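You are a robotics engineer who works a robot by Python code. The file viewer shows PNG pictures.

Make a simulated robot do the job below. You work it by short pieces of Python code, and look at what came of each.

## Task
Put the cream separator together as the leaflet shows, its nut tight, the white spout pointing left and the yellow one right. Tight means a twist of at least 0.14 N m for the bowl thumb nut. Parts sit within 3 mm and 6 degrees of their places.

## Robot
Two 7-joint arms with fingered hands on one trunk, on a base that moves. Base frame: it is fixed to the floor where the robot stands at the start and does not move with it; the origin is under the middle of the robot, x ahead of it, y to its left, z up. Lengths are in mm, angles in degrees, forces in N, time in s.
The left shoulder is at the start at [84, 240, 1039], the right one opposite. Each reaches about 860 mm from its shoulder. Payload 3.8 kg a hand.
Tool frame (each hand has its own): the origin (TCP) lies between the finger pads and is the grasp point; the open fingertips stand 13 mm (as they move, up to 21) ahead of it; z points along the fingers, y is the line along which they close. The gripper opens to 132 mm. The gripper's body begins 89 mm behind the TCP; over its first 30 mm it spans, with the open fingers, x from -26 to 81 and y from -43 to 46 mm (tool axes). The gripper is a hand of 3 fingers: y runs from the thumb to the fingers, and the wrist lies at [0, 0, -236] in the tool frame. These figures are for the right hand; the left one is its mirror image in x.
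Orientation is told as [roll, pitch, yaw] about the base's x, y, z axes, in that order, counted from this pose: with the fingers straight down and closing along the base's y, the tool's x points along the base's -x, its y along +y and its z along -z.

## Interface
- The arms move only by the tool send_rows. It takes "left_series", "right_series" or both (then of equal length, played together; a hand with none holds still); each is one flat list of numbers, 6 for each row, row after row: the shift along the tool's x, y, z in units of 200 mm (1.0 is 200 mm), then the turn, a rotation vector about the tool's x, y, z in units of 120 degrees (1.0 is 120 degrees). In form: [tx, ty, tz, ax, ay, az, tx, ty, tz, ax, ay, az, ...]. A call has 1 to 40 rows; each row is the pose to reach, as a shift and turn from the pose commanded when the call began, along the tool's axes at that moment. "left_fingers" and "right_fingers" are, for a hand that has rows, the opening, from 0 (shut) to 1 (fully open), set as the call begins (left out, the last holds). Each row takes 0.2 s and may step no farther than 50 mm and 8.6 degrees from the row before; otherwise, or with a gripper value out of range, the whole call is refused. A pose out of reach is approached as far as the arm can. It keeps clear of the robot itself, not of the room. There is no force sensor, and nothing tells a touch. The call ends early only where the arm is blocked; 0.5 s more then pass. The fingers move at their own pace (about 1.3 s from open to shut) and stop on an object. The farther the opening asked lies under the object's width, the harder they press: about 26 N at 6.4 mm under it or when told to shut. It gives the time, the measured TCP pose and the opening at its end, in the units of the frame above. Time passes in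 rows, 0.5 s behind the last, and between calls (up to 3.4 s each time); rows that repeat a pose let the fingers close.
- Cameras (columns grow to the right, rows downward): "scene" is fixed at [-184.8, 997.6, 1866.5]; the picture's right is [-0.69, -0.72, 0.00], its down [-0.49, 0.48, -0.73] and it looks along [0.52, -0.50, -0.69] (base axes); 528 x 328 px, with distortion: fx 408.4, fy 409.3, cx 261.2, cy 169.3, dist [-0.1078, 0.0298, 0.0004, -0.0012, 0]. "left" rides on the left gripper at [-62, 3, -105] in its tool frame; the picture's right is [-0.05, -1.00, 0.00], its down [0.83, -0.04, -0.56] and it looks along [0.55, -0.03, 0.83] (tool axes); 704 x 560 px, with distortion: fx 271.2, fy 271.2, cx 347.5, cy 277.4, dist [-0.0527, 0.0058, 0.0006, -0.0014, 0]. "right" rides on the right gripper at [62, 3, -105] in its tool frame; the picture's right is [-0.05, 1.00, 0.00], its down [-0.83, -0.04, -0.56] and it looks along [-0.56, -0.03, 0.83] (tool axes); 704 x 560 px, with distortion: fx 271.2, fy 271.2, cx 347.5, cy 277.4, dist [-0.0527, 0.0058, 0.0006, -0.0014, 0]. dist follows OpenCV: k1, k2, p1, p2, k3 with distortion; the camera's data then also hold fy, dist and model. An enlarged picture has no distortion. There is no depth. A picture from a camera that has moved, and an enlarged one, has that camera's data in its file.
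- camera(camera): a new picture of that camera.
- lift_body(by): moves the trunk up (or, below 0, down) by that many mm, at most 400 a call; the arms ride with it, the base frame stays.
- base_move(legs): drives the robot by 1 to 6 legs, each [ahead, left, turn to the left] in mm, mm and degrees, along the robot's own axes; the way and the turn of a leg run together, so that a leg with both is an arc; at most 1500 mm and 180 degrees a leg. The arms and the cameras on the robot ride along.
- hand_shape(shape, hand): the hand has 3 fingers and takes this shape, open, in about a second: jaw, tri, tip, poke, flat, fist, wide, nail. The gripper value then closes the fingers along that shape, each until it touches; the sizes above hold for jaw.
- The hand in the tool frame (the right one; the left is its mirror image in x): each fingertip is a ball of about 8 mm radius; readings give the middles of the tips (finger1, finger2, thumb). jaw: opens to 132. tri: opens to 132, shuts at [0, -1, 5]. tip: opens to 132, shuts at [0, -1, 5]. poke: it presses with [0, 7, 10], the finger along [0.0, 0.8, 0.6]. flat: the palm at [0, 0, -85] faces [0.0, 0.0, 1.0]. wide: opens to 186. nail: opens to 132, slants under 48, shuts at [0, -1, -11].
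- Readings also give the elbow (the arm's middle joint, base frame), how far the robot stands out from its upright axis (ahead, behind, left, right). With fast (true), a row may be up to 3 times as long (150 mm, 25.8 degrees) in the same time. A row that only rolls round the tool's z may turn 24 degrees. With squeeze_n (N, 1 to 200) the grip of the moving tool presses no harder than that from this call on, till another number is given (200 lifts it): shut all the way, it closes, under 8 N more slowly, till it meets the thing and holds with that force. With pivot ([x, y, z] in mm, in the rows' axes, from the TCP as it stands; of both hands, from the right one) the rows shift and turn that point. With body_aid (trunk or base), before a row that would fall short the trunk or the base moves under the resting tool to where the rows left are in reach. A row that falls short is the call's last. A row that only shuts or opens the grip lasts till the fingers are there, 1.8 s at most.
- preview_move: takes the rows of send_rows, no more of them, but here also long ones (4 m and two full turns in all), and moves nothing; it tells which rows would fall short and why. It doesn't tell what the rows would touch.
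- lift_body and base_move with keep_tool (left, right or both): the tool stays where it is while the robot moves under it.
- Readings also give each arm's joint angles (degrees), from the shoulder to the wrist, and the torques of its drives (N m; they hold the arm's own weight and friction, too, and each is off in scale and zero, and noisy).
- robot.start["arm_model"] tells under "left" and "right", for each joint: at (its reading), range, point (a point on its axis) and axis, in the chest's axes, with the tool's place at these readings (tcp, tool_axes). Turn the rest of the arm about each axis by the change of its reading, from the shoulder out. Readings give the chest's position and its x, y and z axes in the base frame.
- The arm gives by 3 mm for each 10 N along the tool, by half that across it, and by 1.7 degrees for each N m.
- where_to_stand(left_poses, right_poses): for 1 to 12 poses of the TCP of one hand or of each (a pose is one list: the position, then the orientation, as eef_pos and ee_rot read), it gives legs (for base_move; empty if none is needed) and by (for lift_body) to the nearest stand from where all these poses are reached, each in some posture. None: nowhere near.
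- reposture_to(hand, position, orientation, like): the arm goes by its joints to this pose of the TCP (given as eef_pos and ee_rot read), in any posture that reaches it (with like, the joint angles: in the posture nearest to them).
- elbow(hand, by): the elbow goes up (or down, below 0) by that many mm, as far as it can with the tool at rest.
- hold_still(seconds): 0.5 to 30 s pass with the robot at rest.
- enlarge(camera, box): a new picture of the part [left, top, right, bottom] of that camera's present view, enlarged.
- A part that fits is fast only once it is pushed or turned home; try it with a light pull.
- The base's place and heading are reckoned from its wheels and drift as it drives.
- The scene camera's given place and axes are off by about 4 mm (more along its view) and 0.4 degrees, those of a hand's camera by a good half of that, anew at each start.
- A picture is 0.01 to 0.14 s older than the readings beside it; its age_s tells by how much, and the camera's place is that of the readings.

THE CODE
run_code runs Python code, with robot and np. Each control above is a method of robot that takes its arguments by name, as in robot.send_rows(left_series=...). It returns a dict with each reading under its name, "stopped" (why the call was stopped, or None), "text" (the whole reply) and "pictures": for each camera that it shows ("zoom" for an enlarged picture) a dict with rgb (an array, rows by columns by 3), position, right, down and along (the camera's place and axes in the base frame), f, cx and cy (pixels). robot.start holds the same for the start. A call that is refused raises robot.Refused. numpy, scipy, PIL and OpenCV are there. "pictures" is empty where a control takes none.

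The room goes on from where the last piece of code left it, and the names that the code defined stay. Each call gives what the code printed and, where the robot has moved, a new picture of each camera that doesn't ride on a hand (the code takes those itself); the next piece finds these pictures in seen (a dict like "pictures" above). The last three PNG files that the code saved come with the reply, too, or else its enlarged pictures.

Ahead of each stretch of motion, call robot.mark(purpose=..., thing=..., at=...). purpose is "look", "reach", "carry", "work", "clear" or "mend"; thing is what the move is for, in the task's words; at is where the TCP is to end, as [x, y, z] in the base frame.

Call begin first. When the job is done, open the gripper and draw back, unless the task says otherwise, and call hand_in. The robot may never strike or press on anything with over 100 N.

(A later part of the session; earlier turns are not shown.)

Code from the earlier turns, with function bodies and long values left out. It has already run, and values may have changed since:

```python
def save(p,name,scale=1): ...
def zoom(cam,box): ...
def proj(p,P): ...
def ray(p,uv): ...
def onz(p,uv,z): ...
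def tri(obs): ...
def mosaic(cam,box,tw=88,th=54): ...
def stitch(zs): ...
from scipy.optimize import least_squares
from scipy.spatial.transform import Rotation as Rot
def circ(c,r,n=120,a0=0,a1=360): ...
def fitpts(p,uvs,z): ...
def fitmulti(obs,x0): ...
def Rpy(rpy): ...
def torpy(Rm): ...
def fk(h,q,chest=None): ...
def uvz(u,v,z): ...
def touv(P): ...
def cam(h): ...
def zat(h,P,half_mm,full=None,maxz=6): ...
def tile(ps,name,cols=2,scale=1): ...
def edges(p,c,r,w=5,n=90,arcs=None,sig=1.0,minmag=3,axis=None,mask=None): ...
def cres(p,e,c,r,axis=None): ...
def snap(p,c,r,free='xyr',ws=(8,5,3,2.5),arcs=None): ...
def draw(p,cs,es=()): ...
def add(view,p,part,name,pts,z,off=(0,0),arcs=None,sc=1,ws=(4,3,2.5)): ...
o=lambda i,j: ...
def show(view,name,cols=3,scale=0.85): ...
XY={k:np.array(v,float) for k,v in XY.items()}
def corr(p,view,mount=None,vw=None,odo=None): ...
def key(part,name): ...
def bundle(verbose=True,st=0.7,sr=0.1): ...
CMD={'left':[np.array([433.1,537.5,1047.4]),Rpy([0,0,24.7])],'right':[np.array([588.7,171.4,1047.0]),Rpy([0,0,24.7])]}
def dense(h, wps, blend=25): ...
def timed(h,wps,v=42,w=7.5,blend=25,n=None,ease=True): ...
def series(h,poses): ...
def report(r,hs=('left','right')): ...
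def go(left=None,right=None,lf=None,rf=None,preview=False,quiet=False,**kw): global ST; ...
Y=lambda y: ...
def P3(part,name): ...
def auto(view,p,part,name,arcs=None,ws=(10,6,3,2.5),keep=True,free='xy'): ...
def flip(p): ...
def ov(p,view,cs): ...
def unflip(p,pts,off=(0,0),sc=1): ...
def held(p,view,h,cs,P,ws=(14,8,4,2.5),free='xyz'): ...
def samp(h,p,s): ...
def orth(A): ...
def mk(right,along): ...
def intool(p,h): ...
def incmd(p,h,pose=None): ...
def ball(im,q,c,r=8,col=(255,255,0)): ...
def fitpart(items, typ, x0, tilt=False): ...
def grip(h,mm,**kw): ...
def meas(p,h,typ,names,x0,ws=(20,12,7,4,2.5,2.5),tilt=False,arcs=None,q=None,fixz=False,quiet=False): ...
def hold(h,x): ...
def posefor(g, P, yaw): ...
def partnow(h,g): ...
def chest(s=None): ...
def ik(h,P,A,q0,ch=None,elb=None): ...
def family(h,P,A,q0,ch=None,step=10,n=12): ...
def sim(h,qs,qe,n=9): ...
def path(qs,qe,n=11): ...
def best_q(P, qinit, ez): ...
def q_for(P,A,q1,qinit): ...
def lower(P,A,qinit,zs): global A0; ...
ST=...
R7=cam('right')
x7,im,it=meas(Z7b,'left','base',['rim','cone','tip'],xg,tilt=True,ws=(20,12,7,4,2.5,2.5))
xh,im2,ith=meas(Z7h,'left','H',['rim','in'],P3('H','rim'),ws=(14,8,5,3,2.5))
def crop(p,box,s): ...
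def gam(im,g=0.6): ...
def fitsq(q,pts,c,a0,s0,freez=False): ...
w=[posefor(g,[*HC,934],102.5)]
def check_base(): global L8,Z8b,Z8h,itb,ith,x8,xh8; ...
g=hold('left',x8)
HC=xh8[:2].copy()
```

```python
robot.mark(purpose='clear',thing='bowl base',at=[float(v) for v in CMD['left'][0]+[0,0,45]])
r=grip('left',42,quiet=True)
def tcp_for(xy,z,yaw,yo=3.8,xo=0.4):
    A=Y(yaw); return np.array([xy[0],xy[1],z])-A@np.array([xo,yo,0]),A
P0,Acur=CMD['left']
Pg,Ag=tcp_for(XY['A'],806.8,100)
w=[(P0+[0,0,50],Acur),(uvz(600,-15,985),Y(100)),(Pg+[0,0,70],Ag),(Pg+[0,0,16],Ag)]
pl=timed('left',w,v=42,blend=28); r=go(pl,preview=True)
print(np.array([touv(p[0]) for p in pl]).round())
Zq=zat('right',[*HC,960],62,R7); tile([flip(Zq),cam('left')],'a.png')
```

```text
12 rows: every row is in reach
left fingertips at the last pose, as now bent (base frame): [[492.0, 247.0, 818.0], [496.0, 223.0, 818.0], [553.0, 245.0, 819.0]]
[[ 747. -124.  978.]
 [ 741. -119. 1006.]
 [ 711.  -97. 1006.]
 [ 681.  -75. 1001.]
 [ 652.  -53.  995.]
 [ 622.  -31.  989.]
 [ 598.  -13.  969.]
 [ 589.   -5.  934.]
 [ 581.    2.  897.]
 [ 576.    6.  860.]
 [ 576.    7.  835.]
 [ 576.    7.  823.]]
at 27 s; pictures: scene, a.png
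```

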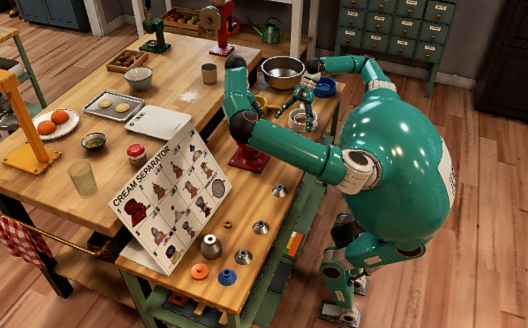

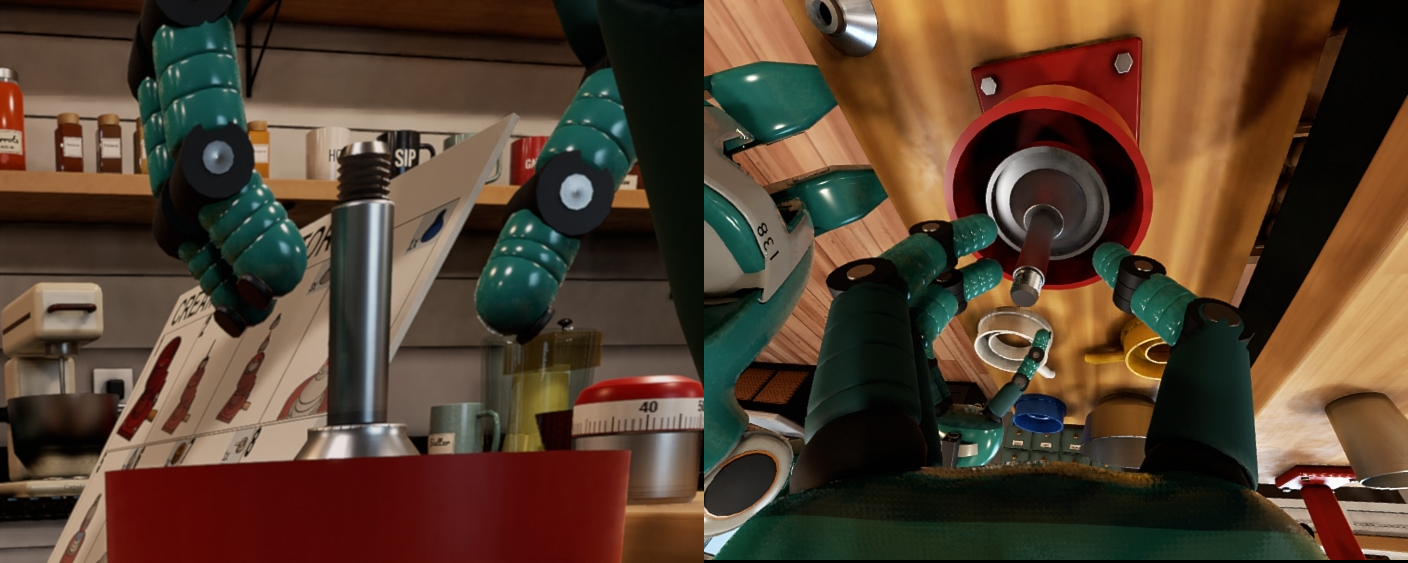

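```python
check_base()
robot.mark(purpose='reach',thing='steel disc',at=[float(v) for v in Pg])
w=[(P0+[0,0,68],Acur),(uvz(600,-15,995),Y(100)),(Pg+[0,0,70],Ag),(Pg+[0,0,14],Ag)]
pl=timed('left',w,v=42,blend=25); r=go(pl)
def look_disc(k,typ='disc',names=('top','bot')):
    global xd,Zd,Zdr
    Lq=cam('left'); Zd=zat('left',P3(k,'top')-[0,0,10],36,Lq)
    xd,im,it=meas(Zd,'left',typ,list(names),P3(k,names[0]))
    Zdr=zat('right',P3(k,'top')+[0,0,5],30,R7)
    tile([im,flip(Zdr)],'a.png',scale=1.35); return xd
look_disc('A')
```

```text
base ['rim', 'cone', 'tip'] at [725.03, 187.15, 913.87, -0.34, -0.05] inliers 223 / 233 in tool [-5.38, 3.69, 49.81]
H ['rim', 'in'] at [725.05, 187.43, 920.04] inliers 102 / 136 in tool [-4.75, 4.24, 43.69]
hub bottom - housing axis [0.0, -0.46, -37.07]
left pos [522.4 238.5 820.2] rot [0.0, 0.1, 100.0] meas-cmd [-1.1 -1.7 -0.6] [-0.1, -0.02, 0.0] w 43.1 tips [[-12.2, 28.4, 5.1], [11.4, 29.3, 5.4], [-0.1, -29.7, 3.7]] 
   q [124.9, 66.5, -90.8, 139.7, -85.9, 74.4, 84.1] tq [10.18, 0.99, 5.6, 1.15, -0.08, 0.05, -0.1] elbow [417.6, 508.5, 1134.3]
t 30.3 stopped None chest [307.9, 7.0, 1048.2]
disc ['top', 'bot'] at [520.42, 239.68, 805.3] inliers 164 / 173 in tool [-0.03, 3.11, 15.5]
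at 30 s; pictures: scene, a.png
```

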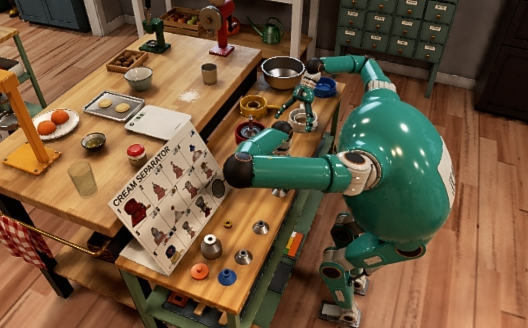

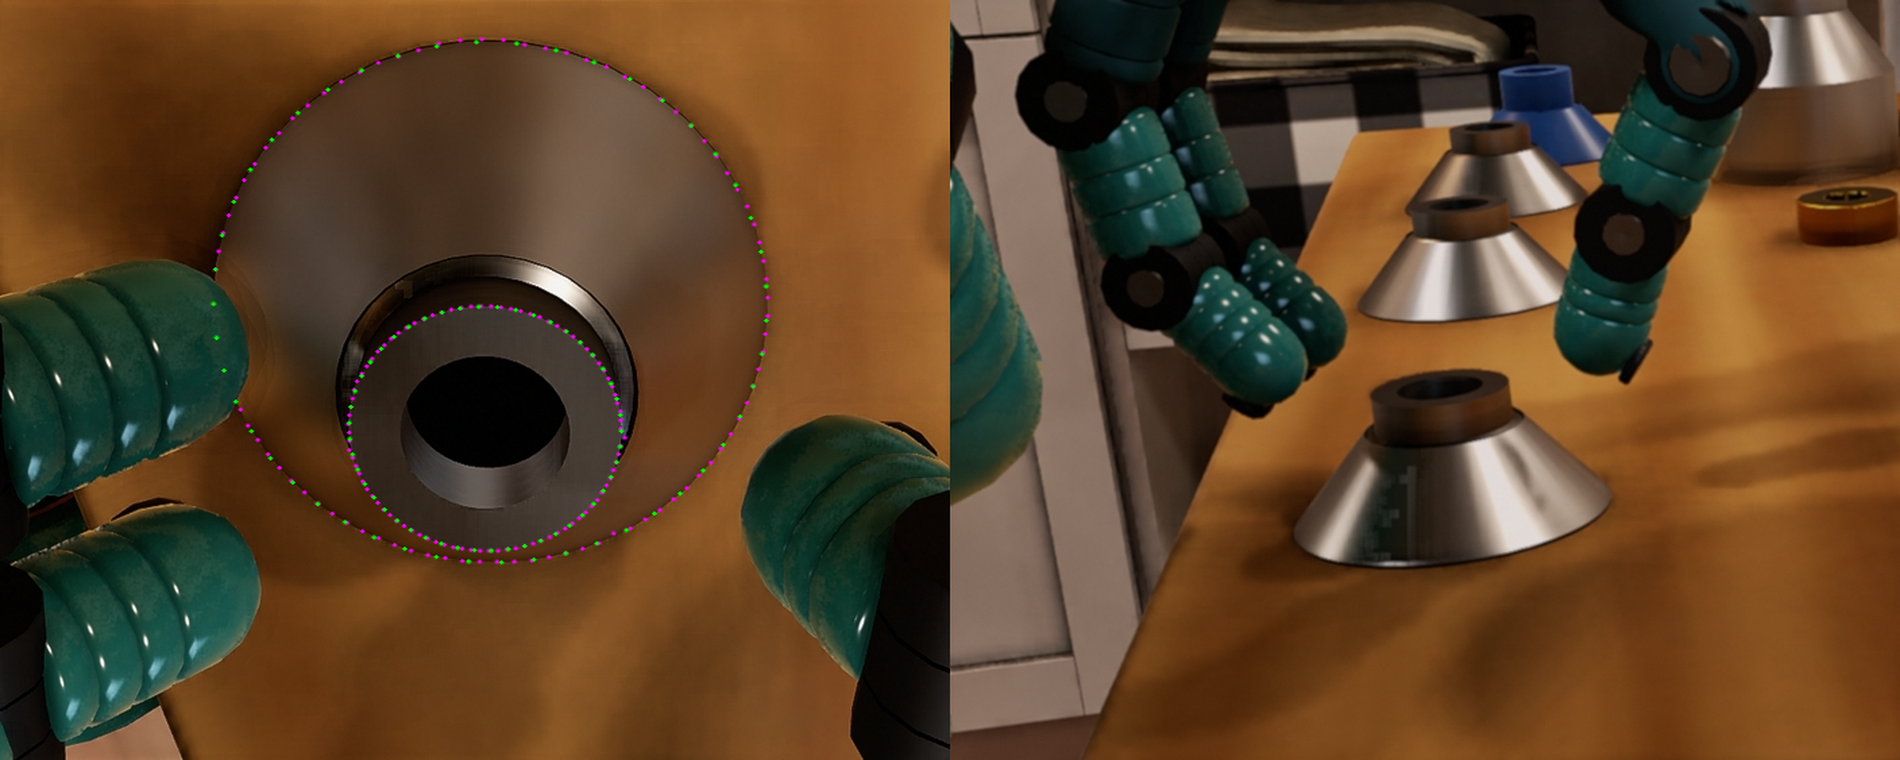

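```python
qr=corr(Zdr,'R2'); xr,imr,_=meas(Zdr,'right','disc',['top','bot'],P3('A','top'),q=qr,arcs={'bot':[(200,20)]},fixz=True,ws=(10,6,4,2.5))
qr=dict(qr); qr['position']=qr['position']+(xd-xr)   # right camera registered on the disc
ql=incmd(Zd,'left')
def ballfit(obs,c0):
    def f(x):
        o=[]
        for q,pts in obs:
            d=ray(q,pts); o+=list(np.linalg.norm(np.cross(x[:3]-q['position'],d),axis=1)-x[3])
        return np.array(o)
    s=least_squares(f,[*c0,7.5]); return s.x,np.abs(s.fun).max()
Pc,Ac=CMD['left']; tips=[Pc+Ac@t for t in ST['left_fingertips']]
u=lambda pts:unflip(Zdr,pts,(704,0),1.35)
for name,t,pl_,pr_ in [('thumb',tips[2],[(741,515),(760,455),(800,422),(840,415),(752,565)],[(1555,335),(1566,360),(1595,375),(1620,370)]),
   ('f2',tips[1],[(261,590),(245,535),(205,507),(240,645)],[(1308,360),(1297,390),(1268,404),(1298,330)]),
   ('f1',tips[0],[(249,355),(230,295),(175,262),(225,408)],[(1348,325),(1338,355),(1315,367),(1335,297)])]:
    x,e=ballfit([(ql,np.array(pl_)/1.35),(qr,u(pr_))],t); print(name,np.round(Ac.T@(x[:3]-Pc),2),'r',round(x[3],2),'err',round(e,2),'reading',np.round(Ac.T@(t-Pc),1))
```

```text
disc ['top', 'bot'] at [518.06, 240.36, 803.25] inliers 119 / 134 in tool [-166.0, 120.34, 232.95]
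thumb [  0.6 -28.2   5. ] r 8.65 err 0.38 reading [ -0.1 -29.7   3.7]
f2 [11.9 30.9  5.5] r 8.16 err 0.18 reading [11.4 29.3  5.4]
f1 [-11.3  30.4   5.7] r 7.53 err 0.26 reading [-12.2  28.4   5.1]
at 30 s; pictures: none, as the robot has not moved
```

```python
def to_tool(h,x,want):
    A=CMD[h][1]; return np.array(x[:3])-A@np.array(want,float),A
Pg,Ag=to_tool('left',xd,[0.7,3.8,4.4])
r=go([(Pg+[0,0,4],Ag),(Pg,Ag)],quiet=True)
def look_held(typ,names,x0,tilt=True,half=36,dz=-10,side=30,h='left',ws=(20,12,7,4,2.5,2.5),arcs=None):
    Lq=cam(h); Zd=zat(h,np.array(x0[:3])+[0,0,dz],half,Lq)
    x,im,it=meas(Zd,h,typ,list(names),x0,tilt=tilt,ws=ws,arcs=arcs)
    Zdr=zat('right',np.array(x0[:3]),side,R7)
    return x,[im,flip(Zdr)]
xd,ims0=look_held('disc',['top','bot'],xd,tilt=False)
t=CMD['left'][1].T@(xd-CMD['left'][0])
if abs(t[2]-4.4)<1.0 and np.hypot(t[0]-0.7,t[1]-3.8)<1.5:
    r=grip('left',0,squeeze_n=10)
    xd,ims=look_held('disc',['top','bot'],xd); ims0+=ims
tile(ims0,'a.png',scale=1.2)
```

```text
disc ['top', 'bot'] at [520.35, 239.65, 804.62] inliers 158 / 168 in tool [0.72, 3.87, 5.08]
left pos [523.7 239.3 809.2] rot [0.0, 0.1, 100.1] meas-cmd [-0.3 -1.7 -0.5] [-0.1, -0.02, 0.1] w 19.7 tips [[-12.8, 15.5, 4.8], [12.5, 16.9, 5.0], [0.2, -20.0, 4.2]] 
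   q [123.5, 66.1, -91.6, 139.6, -88.0, 73.9, 84.4] tq [10.23, 1.16, 5.23, 1.27, -0.09, 0.04, -0.16] elbow [418.0, 508.0, 1126.3]
t 32.4 stopped None chest [307.9, 6.9, 1048.2]
disc ['top', 'bot'] at [522.44, 239.89, 804.46, 0.05, -0.11] inliers 115 / 130 in tool [0.84, 1.77, 5.24]
at 32 s; pictures: scene, a.png
```

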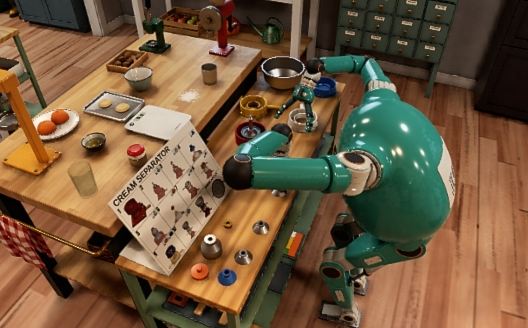

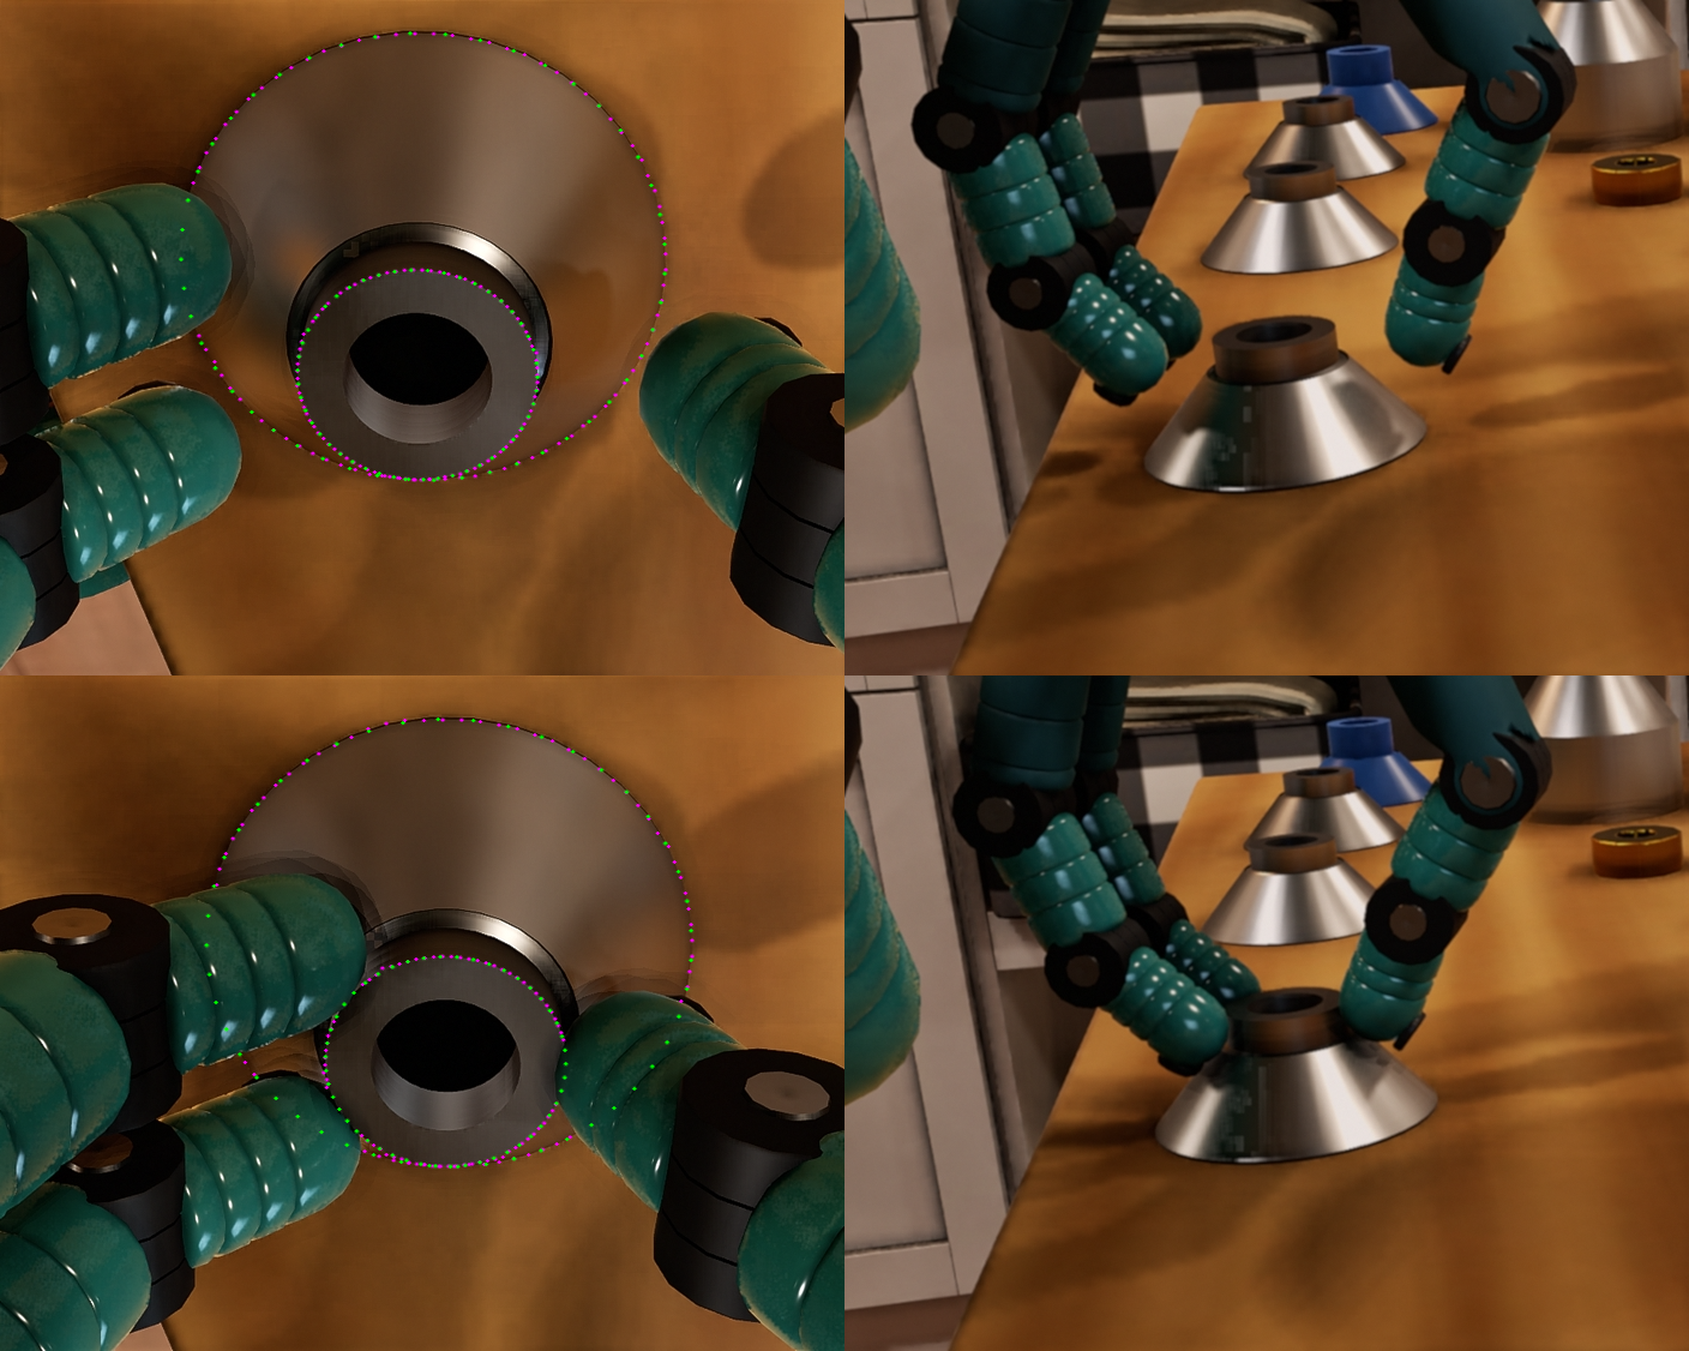

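```python
g=hold('left',xd); HC=np.array([725.0,187.5]); POST=np.array([-0.08,0.15])  # post tip minus housing axis
def carry_over(g,ztop,yaw=100,via=None,v=42):
    x=partnow('left',g); up=x[:3]+[0,0,60]
    d=np.array([*HC,0])-np.array([x[0],x[1],0]); D=np.linalg.norm(d)
    mid=np.array([*HC,0])-d/D*min(95,D*0.6); mid[2]=ztop+6
    return timed('left',[posefor(g,up,yaw),posefor(g,mid,yaw),posefor(g,[*(HC+POST),ztop],yaw)],v=v,blend=35)
pl=carry_over(g,1020); r=go(pl,preview=True)
print(np.array([[np.linalg.norm((p[0]+p[1]@g[0])[:2]-HC),(p[0]+p[1]@g[0])[2]] for p in pl]).round().tolist())
robot.mark(purpose='carry',thing='steel disc',at=[float(v) for v in posefor(g,[*HC,934],100)[0]])
def check_over(typ,names,dz=-10,half=36,ref=('H',['rim','in']),refz=919.8,tilt=True,side=45,sidez=None,arcs=None):
    global xp,xh
    Lq=cam('left'); xg=partnow('left',g); Zd=zat('left',xg[:3]+[0,0,dz],half,Lq)
    xp,im,it=meas(Zd,'left',typ,list(names),xg,tilt=tilt,ws=(14,10,7,4,2.5,2.5),arcs=arcs)
    Zh=zat('left',[*HC,refz],72,Lq); xh,im2,_=meas(Zh,'left',ref[0],ref[1],[*HC,refz],ws=(14,8,5,3,2.5))
    print('part - axis',np.round(xp[:3]-xh,2).tolist())
    Zs=zat('right',[*HC,sidez or xg[2]-20],side,R7); tile([im,im2,flip(Zs)],'a.png',cols=3,scale=0.9)
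if 'every row' in r['text']:
    r=go(pl); check_over('disc',['top','bot'])
```

```text
11 rows: every row is in reach
left fingertips at the last pose, as now bent (base frame): [[709.0, 198.0, 1020.0], [712.0, 174.0, 1020.0], [746.0, 192.0, 1021.0]]
[[209.0, 819.0], [207.0, 849.0], [195.0, 884.0], [173.0, 915.0], [152.0, 946.0], [130.0, 976.0], [108.0, 1006.0], [75.0, 1023.0], [38.0, 1022.0], [13.0, 1021.0], [0.0, 1020.0]]
left pos [ 727.   190.5 1026.5] rot [0.1, 0.1, 100.1] meas-cmd [0.5 1.7 1.3] [-0.06, -0.03, 0.1] w 18.8 tips [[-12.1, 15.4, 4.3], [12.1, 15.2, 5.3], [0.4, -16.6, 2.9]] 
   q [143.9, 41.0, -82.4, 78.1, -63.5, 97.6, 55.0] tq [14.63, 2.41, 6.15, -0.3, -0.1, 0.0, -0.08] elbow [502.8, 378.8, 1208.4]
t 35.1 stopped None chest [308.9, 7.8, 1046.1]
disc ['top', 'bot'] at [723.74, 187.24, 1019.58, 3.15, -3.56] inliers 101 / 104 in tool [1.04, 3.01, 5.66]
H ['rim', 'in'] at [724.35, 186.79, 918.01] inliers 108 / 139 in tool [1.53, 2.28, 107.23]
part - axis [-0.61, 0.46, 101.57]
at 35 s; pictures: scene, a.png
```

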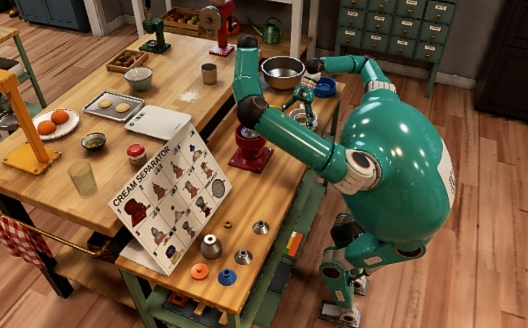

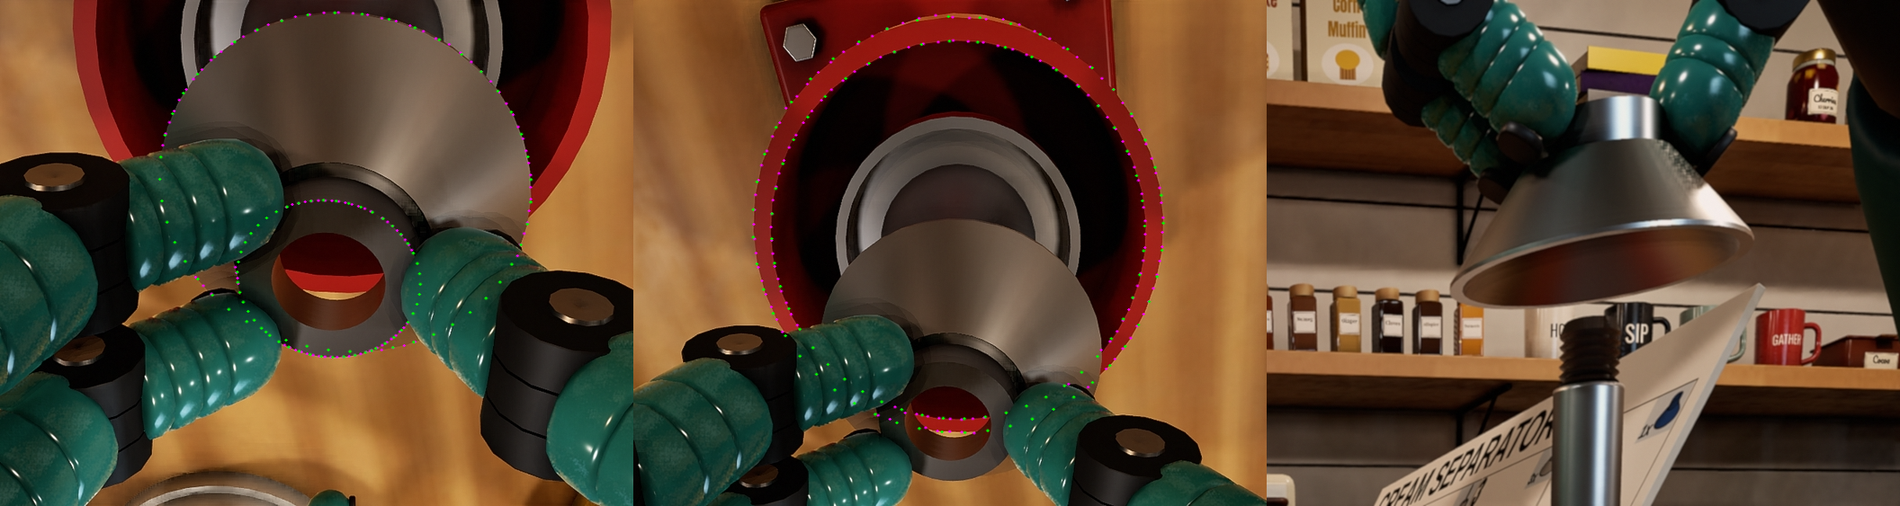

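```python
g=hold('left',xp); HC=xh[:2].copy()
r=go(timed('left',[posefor(g,[*(HC+POST),xh[2]+64],100)],v=20))
def check_stud(typ,names,**kw):
    global xp,xs
    Lq=cam('left'); xg=partnow('left',g); Zd=zat('left',xg[:3]+[0,0,-10],36,Lq)
    xp,im,it=meas(Zd,'left',typ,list(names),xg,tilt=True,ws=(14,10,7,4,2.5,2.5))
    Zs=zat('left',[*HC,985],12,Lq); xs,im2,_=meas(Zs,'left','base',['tip'],[*(HC+POST),xh[2]+67],ws=(25,14,7,3,2.5),fixz=True)
    print('part - stud',np.round(xp[:3]-xs,2).tolist())
    Zr=zat('right',[*HC,xg[2]-10],45,R7); tile([im,im2,flip(Zr)],'a.png',cols=3,scale=0.9)
check_stud('disc',['top','bot'])
```

```text
left pos [729.2 189.8 986.7] rot [4.0, 2.4, 100.0] meas-cmd [ 1.8  1.  -0.7] [0.15, -0.15, -0.08] w 18.8 tips [[-12.1, 15.4, 4.3], [12.1, 15.2, 5.3], [0.4, -16.6, 2.9]] 
   q [139.3, 40.9, -82.6, 78.6, -62.9, 95.3, 54.1] tq [15.02, 2.61, 6.5, -0.38, -0.05, 0.14, -0.18] elbow [512.9, 385.0, 1185.9]
t 36.2 stopped None chest [308.9, 7.8, 1046.1]
disc ['top', 'bot'] at [724.26, 186.93, 982.03, -0.08, -0.0] inliers 96 / 102 in tool [1.04, 3.02, 5.65]
base ['tip'] at [724.43, 185.65, 985.01] inliers 44 / 76 in tool [2.46, 3.29, 2.74]
part - stud [-0.17, 1.29, -2.98]
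at 36 s; pictures: scene, a.png
```

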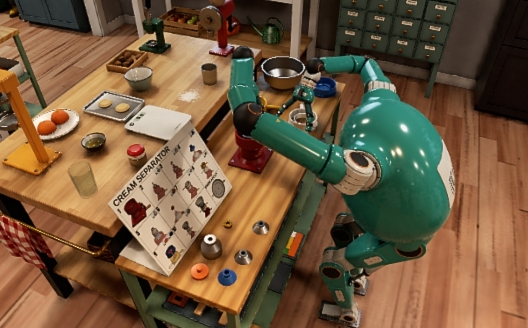

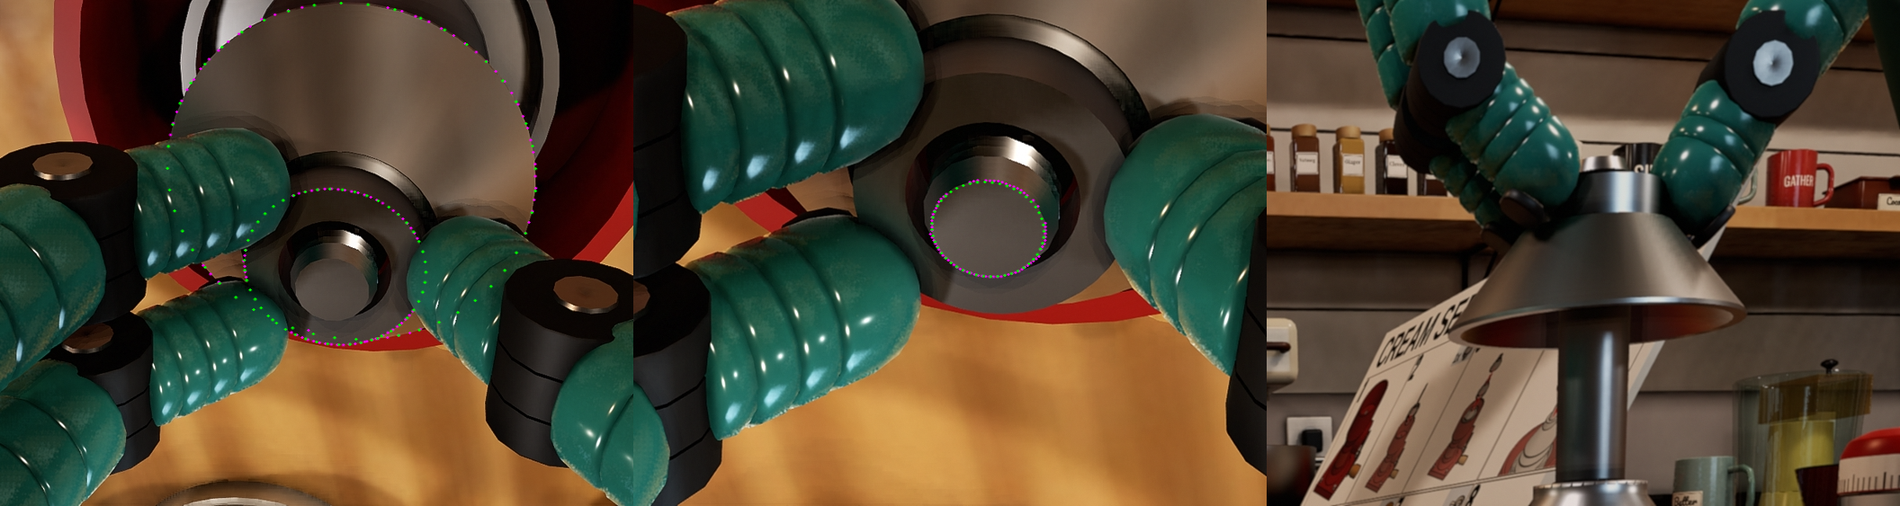

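```python
g=hold('left',xp); HC=HC+[0,-0.2]
r=go([posefor(g,[*(HC+POST),z],100) for z in (977,970,958,946,938,935)])
check_over('disc',['top','bot'],sidez=940)
```

```text
left pos [727.9 188.1 942.2] rot [3.9, 2.4, 99.9] meas-cmd [ 0.5 -0.5  1.8] [0.08, -0.25, -0.18] w 18.9 tips [[-12.1, 15.4, 4.3], [12.1, 15.2, 5.3], [0.1, -17.4, 3.4]] 
   q [135.3, 41.1, -83.9, 82.8, -65.8, 90.6, 55.8] tq [12.94, 2.75, 5.37, 0.61, -0.22, -0.08, -0.08] elbow [515.7, 399.8, 1163.5]
t 37.5 stopped None chest [308.7, 7.7, 1046.2]
disc ['top', 'bot'] at [724.28, 186.74, 935.13, 0.14, 0.04] inliers 78 / 86 in tool [1.04, 3.02, 5.52]
H ['rim', 'in'] at [724.48, 187.13, 917.86] inliers 104 / 136 in tool [-0.05, 1.5, 22.7]
part - axis [-0.2, -0.39, 17.27]
at 38 s; pictures: scene, a.png
```

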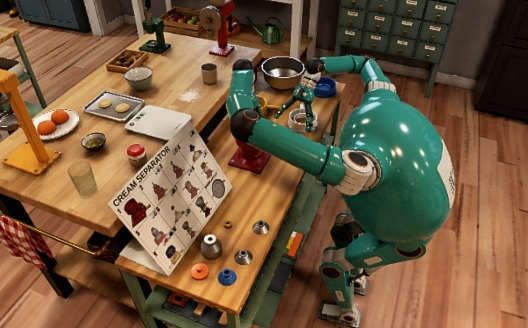

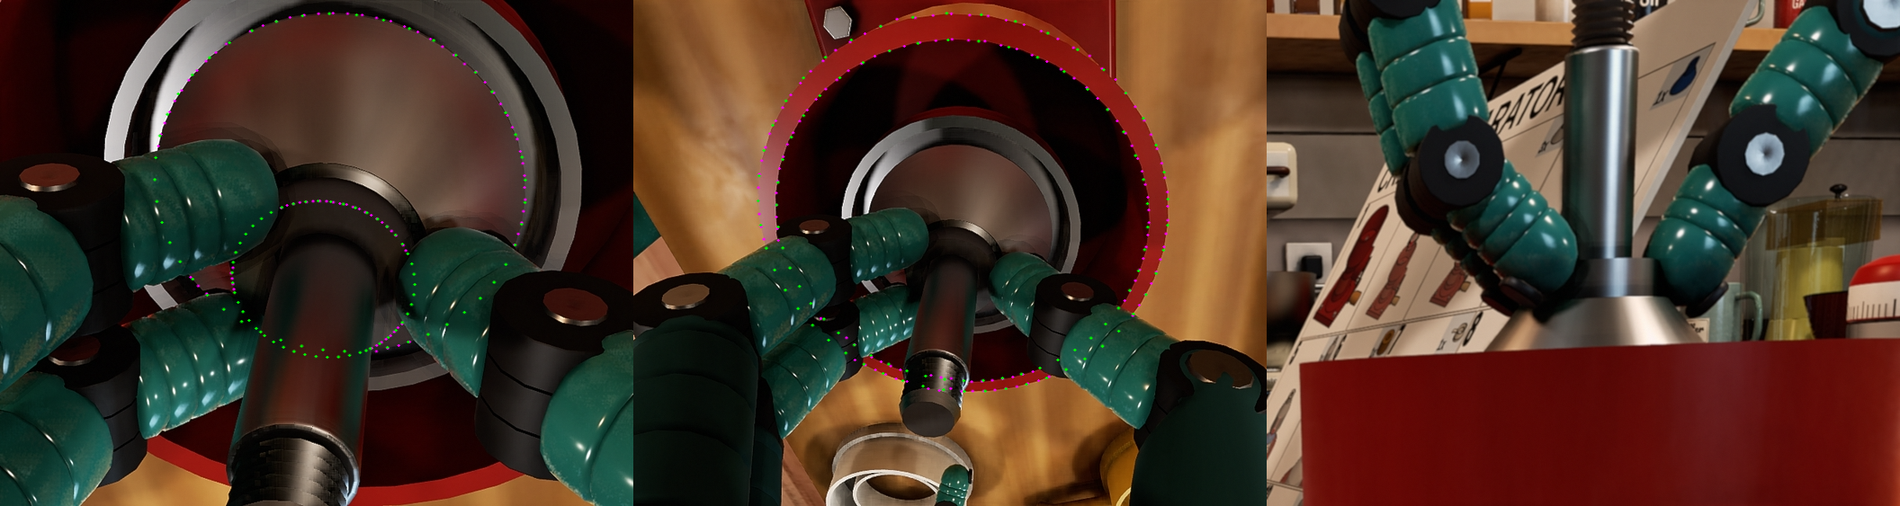

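```python
robot.mark(purpose='clear',thing='steel disc',at=[float(v) for v in CMD['left'][0]+[0,0,70]])
r=grip('left',40,quiet=True)
xq,_i,_=meas(zat('left',xp[:3]-[0,0,10],36),'left','disc',['top','bot'],xp,tilt=True,ws=(14,10,7,4,2.5,2.5)); xh,_i,_=meas(zat('left',[*HC,919],72),'left','H',['rim','in'],[*HC,919],ws=(14,8,5,3,2.5)); print(xq[:3]-xh)
def reach_path(Pg,Ag,clear_z,above=10,mid_h=None):
    P0,A0_=CMD['left']; d=Pg-P0; d[2]=0; D=np.linalg.norm(d)
    top=np.array([P0[0],P0[1],clear_z]); mid=P0+d/D*min(95,D*.5); mid[2]=clear_z-8
    return [(top,A0_),(mid,Rot.from_rotvec(Rot.from_matrix(Ag@A0_.T).as_rotvec()*0.4).as_matrix()@A0_),(Pg+[0,0,mid_h or 75],Ag),(Pg+[0,0,above],Ag)]
for k in ('B','C','blue','hood','nut','float'):
    Pg,Ag=tcp_for(XY[k],810,100,yo=2.2)
    w=reach_path(Pg,Ag,1022,0); w2=w+[w[2],w[1],(np.array([*HC,1025]),Ag)]
    pl=timed('left',w2,v=48,blend=25,ease=False); r=robot.preview_move(left_series=series('left',pl)); print(k,len(pl),r['text'].split('\n')[0][:230])
```

```text
disc ['top', 'bot'] at [724.27, 188.42, 935.27, -5.08, 0.06] inliers 55 / 93 in tool [-0.61, 2.74, 5.29]
H ['rim', 'in'] at [724.54, 187.1, 920.49] inliers 108 / 138 in tool [0.11, 1.63, 20.07]
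[-0.3  1.3 14.8]
B 20 every row is in reach
C 25 every row is in reach
blue 28 every row is in reach
hood 25 every row is in reach
nut 20 every row is in reach
float 28 every row is in reach
at 39 s; pictures: scene, 232_zoom.png, 234_zoom.png
```

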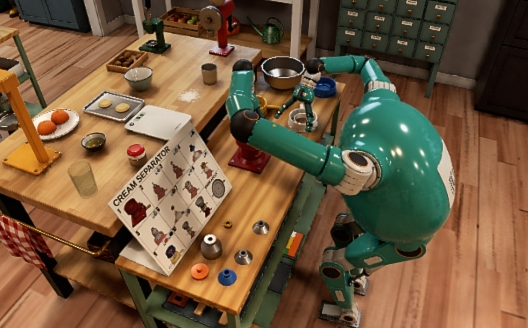

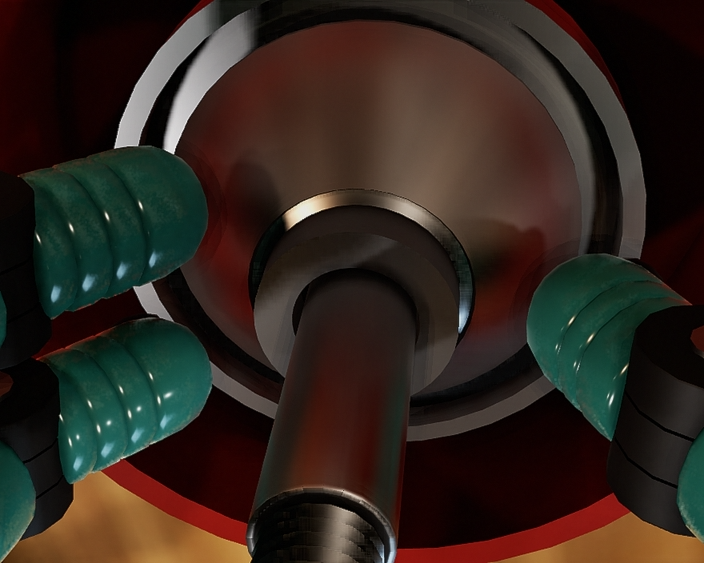

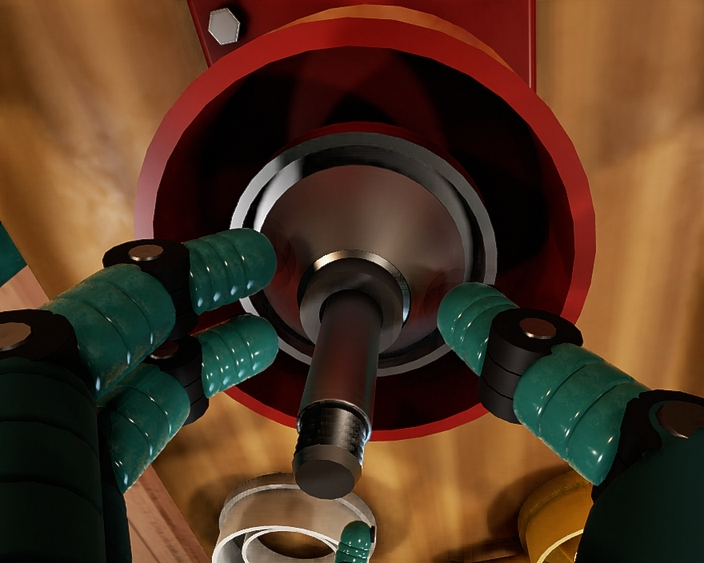

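```python
Pg,Ag=tcp_for(XY['B'],807.5,100,yo=2.2,xo=0.8)
robot.mark(purpose='reach',thing='steel disc',at=[float(v) for v in Pg])
r=go(timed('left',reach_path(Pg,Ag,1025,12),v=45,blend=25))
xd=look_disc('B')
def stack_view(z=950,half=62):
    p=zat('right',[*HC,z],half,R7); return p
Zk1=stack_view(); tile([flip(Zk1)],'b.png',cols=1,scale=1.3)
print(robot.preview_move(left_series=series('left',timed('left',[(Pg,Ag),(Pg+[0,0,75],Ag),(np.array([*(HC+[-75,58]),1030]),Ag),(np.array([*HC,1025]),Ag)],v=45)))['text'][:200])
```

```text
left pos [445.6 407.4 820.1] rot [-0.1, -0.1, 100.0] meas-cmd [-1.7 -0.4  0.6] [0.12, -0.08, -0.0] w 41.1 tips [[-12.2, 28.5, 4.8], [12.0, 28.0, 5.5], [-0.8, -29.0, 4.3]] 
   q [112.2, 107.4, -87.8, 142.8, -85.5, 74.6, 45.0] tq [4.83, 1.96, 5.16, 1.43, -0.11, 0.04, -0.08] elbow [192.5, 548.3, 1133.7]
t 42.0 stopped None chest [309.0, 7.0, 1048.6]
disc ['top', 'bot'] at [446.0, 405.54, 803.5] inliers 169 / 172 in tool [2.03, 1.7, 16.0]
every row is in reach
left fingertips at the last pose, as now bent (base frame): [[695.0, 194.0, 1020.0], [699.0, 170.0, 1020.0], [753.0, 192.0, 1021.0]]
at 42 s; pictures: scene, a.png, b.png
```

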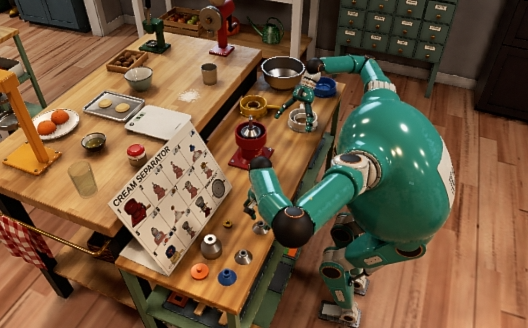

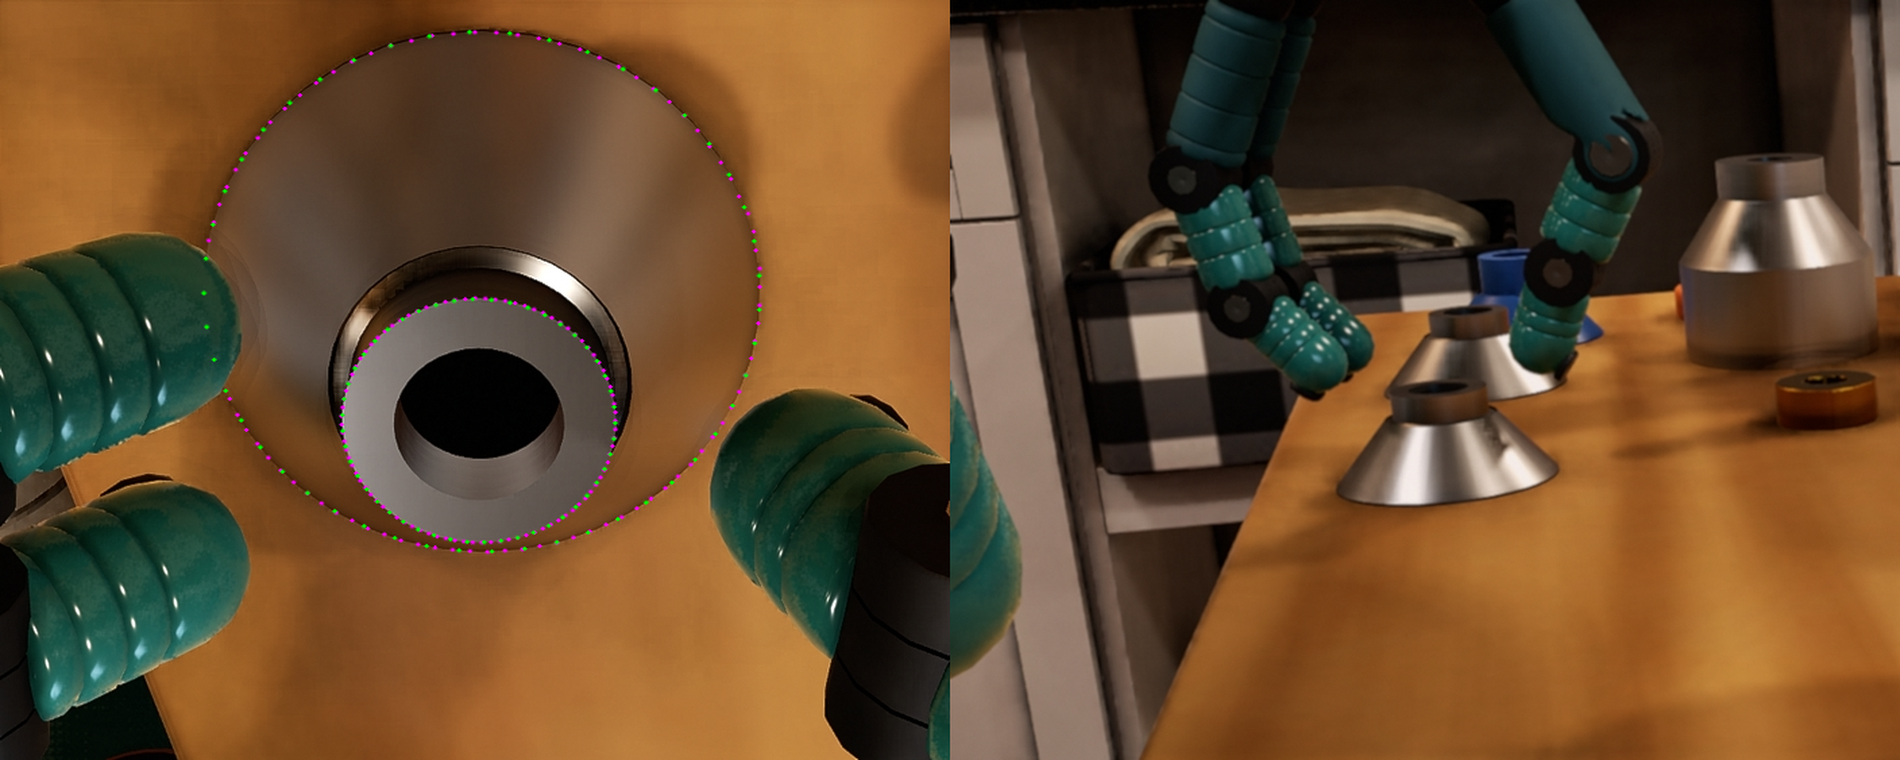

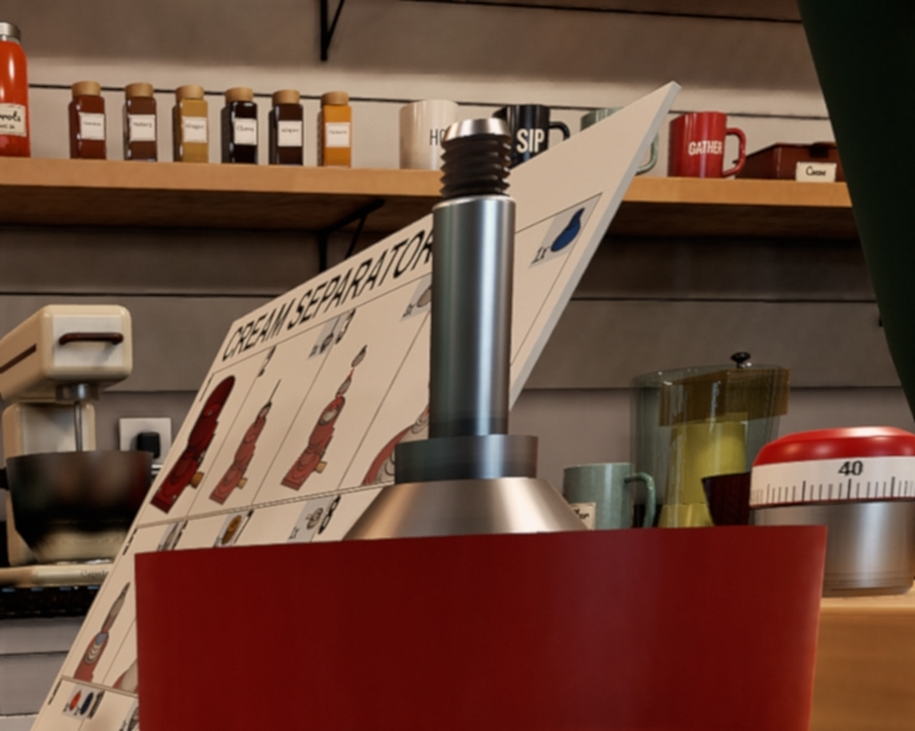

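```python
def pinch(xd,typ,names,want,sq=10,tol=1.2,**kw):
    Pg,Ag=to_tool('left',xd,want)
    go([(Pg+[0,0,4],Ag),(Pg,Ag)],quiet=True)
    x,ims=look_held(typ,names,xd,tilt=False,**kw); t=CMD['left'][1].T@(x-CMD['left'][0])
    if abs(t[2]-want[2])<tol and np.hypot(t[0]-want[0],t[1]-want[1])<1.8:
        grip('left',0,squeeze_n=sq); x,i2=look_held(typ,names,x,**kw); tile(ims+i2,'b.png',scale=1.0); return x,True
    tile(ims,'b.png'); return x,False
xd,ok=pinch(xd,'disc',['top','bot'],[0.8,2.3,3.5])
if ok and np.hypot(xd[3],xd[4])<4:
    g=hold('left',xd); pl=carry_over(g,1019)
    robot.mark(purpose='carry',thing='steel disc',at=[float(v) for v in posefor(g,[*HC,944],100)[0]])
    if 'every row' in go(pl,preview=True)['text']:
        r=go(pl); check_over('disc',['top','bot'])
```

```text
disc ['top', 'bot'] at [445.21, 403.84, 803.55] inliers 153 / 161 in tool [2.34, 3.38, 3.45]
at 43 s; pictures: scene, b.png
```

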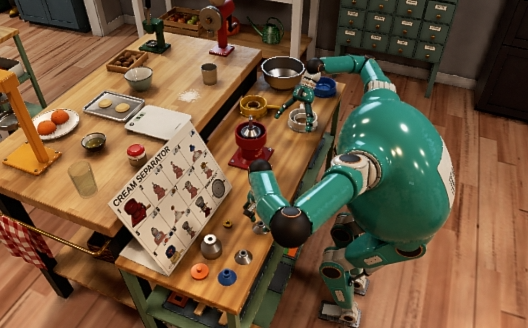

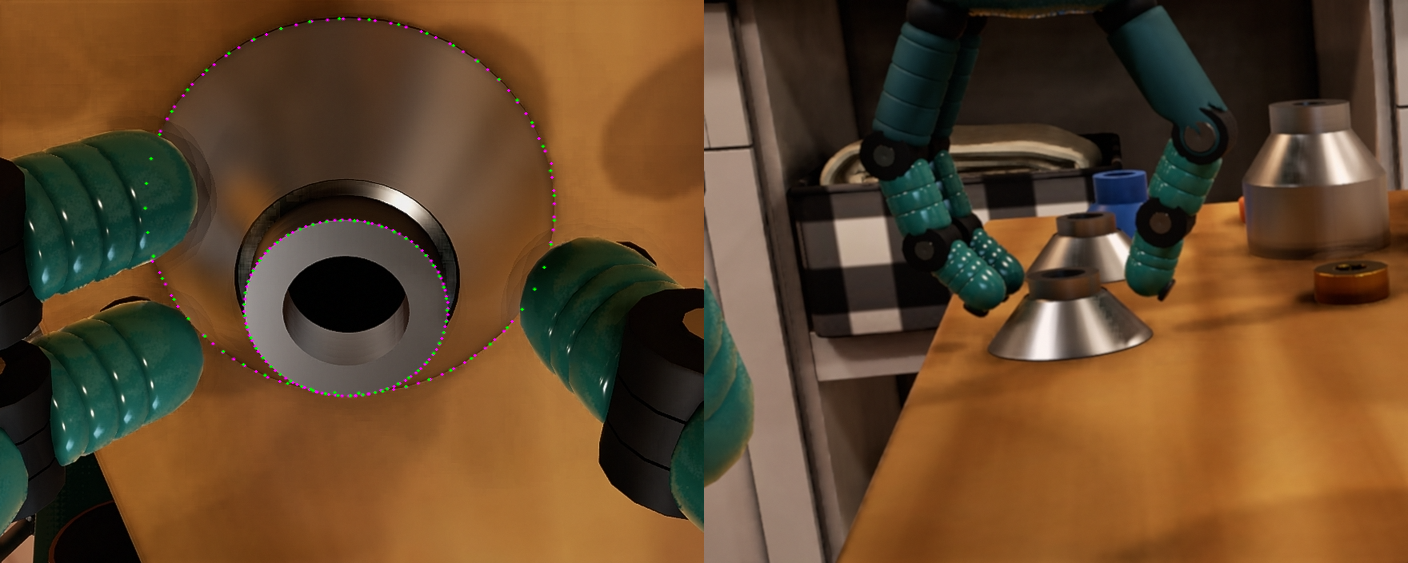

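```python
grip('left',0,squeeze_n=10); xd,i2=look_held('disc',['top','bot'],xd); tile(i2,'b.png')
if np.hypot(xd[3],xd[4])<4:
    g=hold('left',xd); pl=carry_over(g,1019)
    robot.mark(purpose='carry',thing='steel disc',at=[float(v) for v in posefor(g,[*HC,944],100)[0]])
    if 'every row' in go(pl,preview=True)['text']:
        r=go(pl); check_over('disc',['top','bot'])
```

```text
left pos [448.2 407.9 809. ] rot [-0.1, -0.1, 100.0] meas-cmd [0.1 1.2 2. ] [0.12, -0.08, -0.0] w 19.9 tips [[-12.1, 18.1, 5.5], [11.8, 19.5, 6.5], [-0.2, -18.6, 4.3]] 
   q [110.5, 106.3, -88.6, 142.4, -87.7, 73.1, 45.7] tq [5.65, 1.27, 4.86, 1.22, 0.02, 0.06, -0.18] elbow [197.0, 548.6, 1130.2]
t 44.2 stopped None chest [309.0, 6.9, 1048.6]
disc ['top', 'bot'] at [446.12, 404.5, 803.02, -0.25, 0.06] inliers 122 / 134 in tool [1.84, 2.36, 3.98]
13 rows: every row is in reach
left fingertips at the last pose, as now bent (base frame): [[707.0, 198.0, 1018.0], [710.0, 174.0, 1017.0], [745.0, 192.0, 1019.0]]
left pos [ 726.5  191.4 1022. ] rot [-0.1, -0.2, 100.0] meas-cmd [ 0.2  2.5 -1. ] [-0.03, -0.01, -0.0] w 19.0 tips [[-11.8, 16.0, 3.5], [11.6, 17.0, 4.9], [-0.3, -16.9, 3.1]] 
   q [143.0, 41.4, -81.0, 79.3, -64.7, 98.1, 55.9] tq [14.66, 3.43, 6.38, -0.12, -0.12, 0.03, -0.11] elbow [502.3, 384.3, 1205.2]
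t 47.3 stopped None chest [308.9, 7.4, 1045.9]
disc ['top', 'bot'] at [723.01, 186.89, 1018.21, 1.17, -4.99] inliers 92 / 100 in tool [1.47, 3.58, 4.77]
H ['rim', 'in'] at [725.49, 185.02, 918.45] inliers 111 / 135 in tool [4.15, 1.63, 104.52]
part - axis [-2.48, 1.87, 99.76]
at 47 s; pictures: scene, b.png, a.png
```

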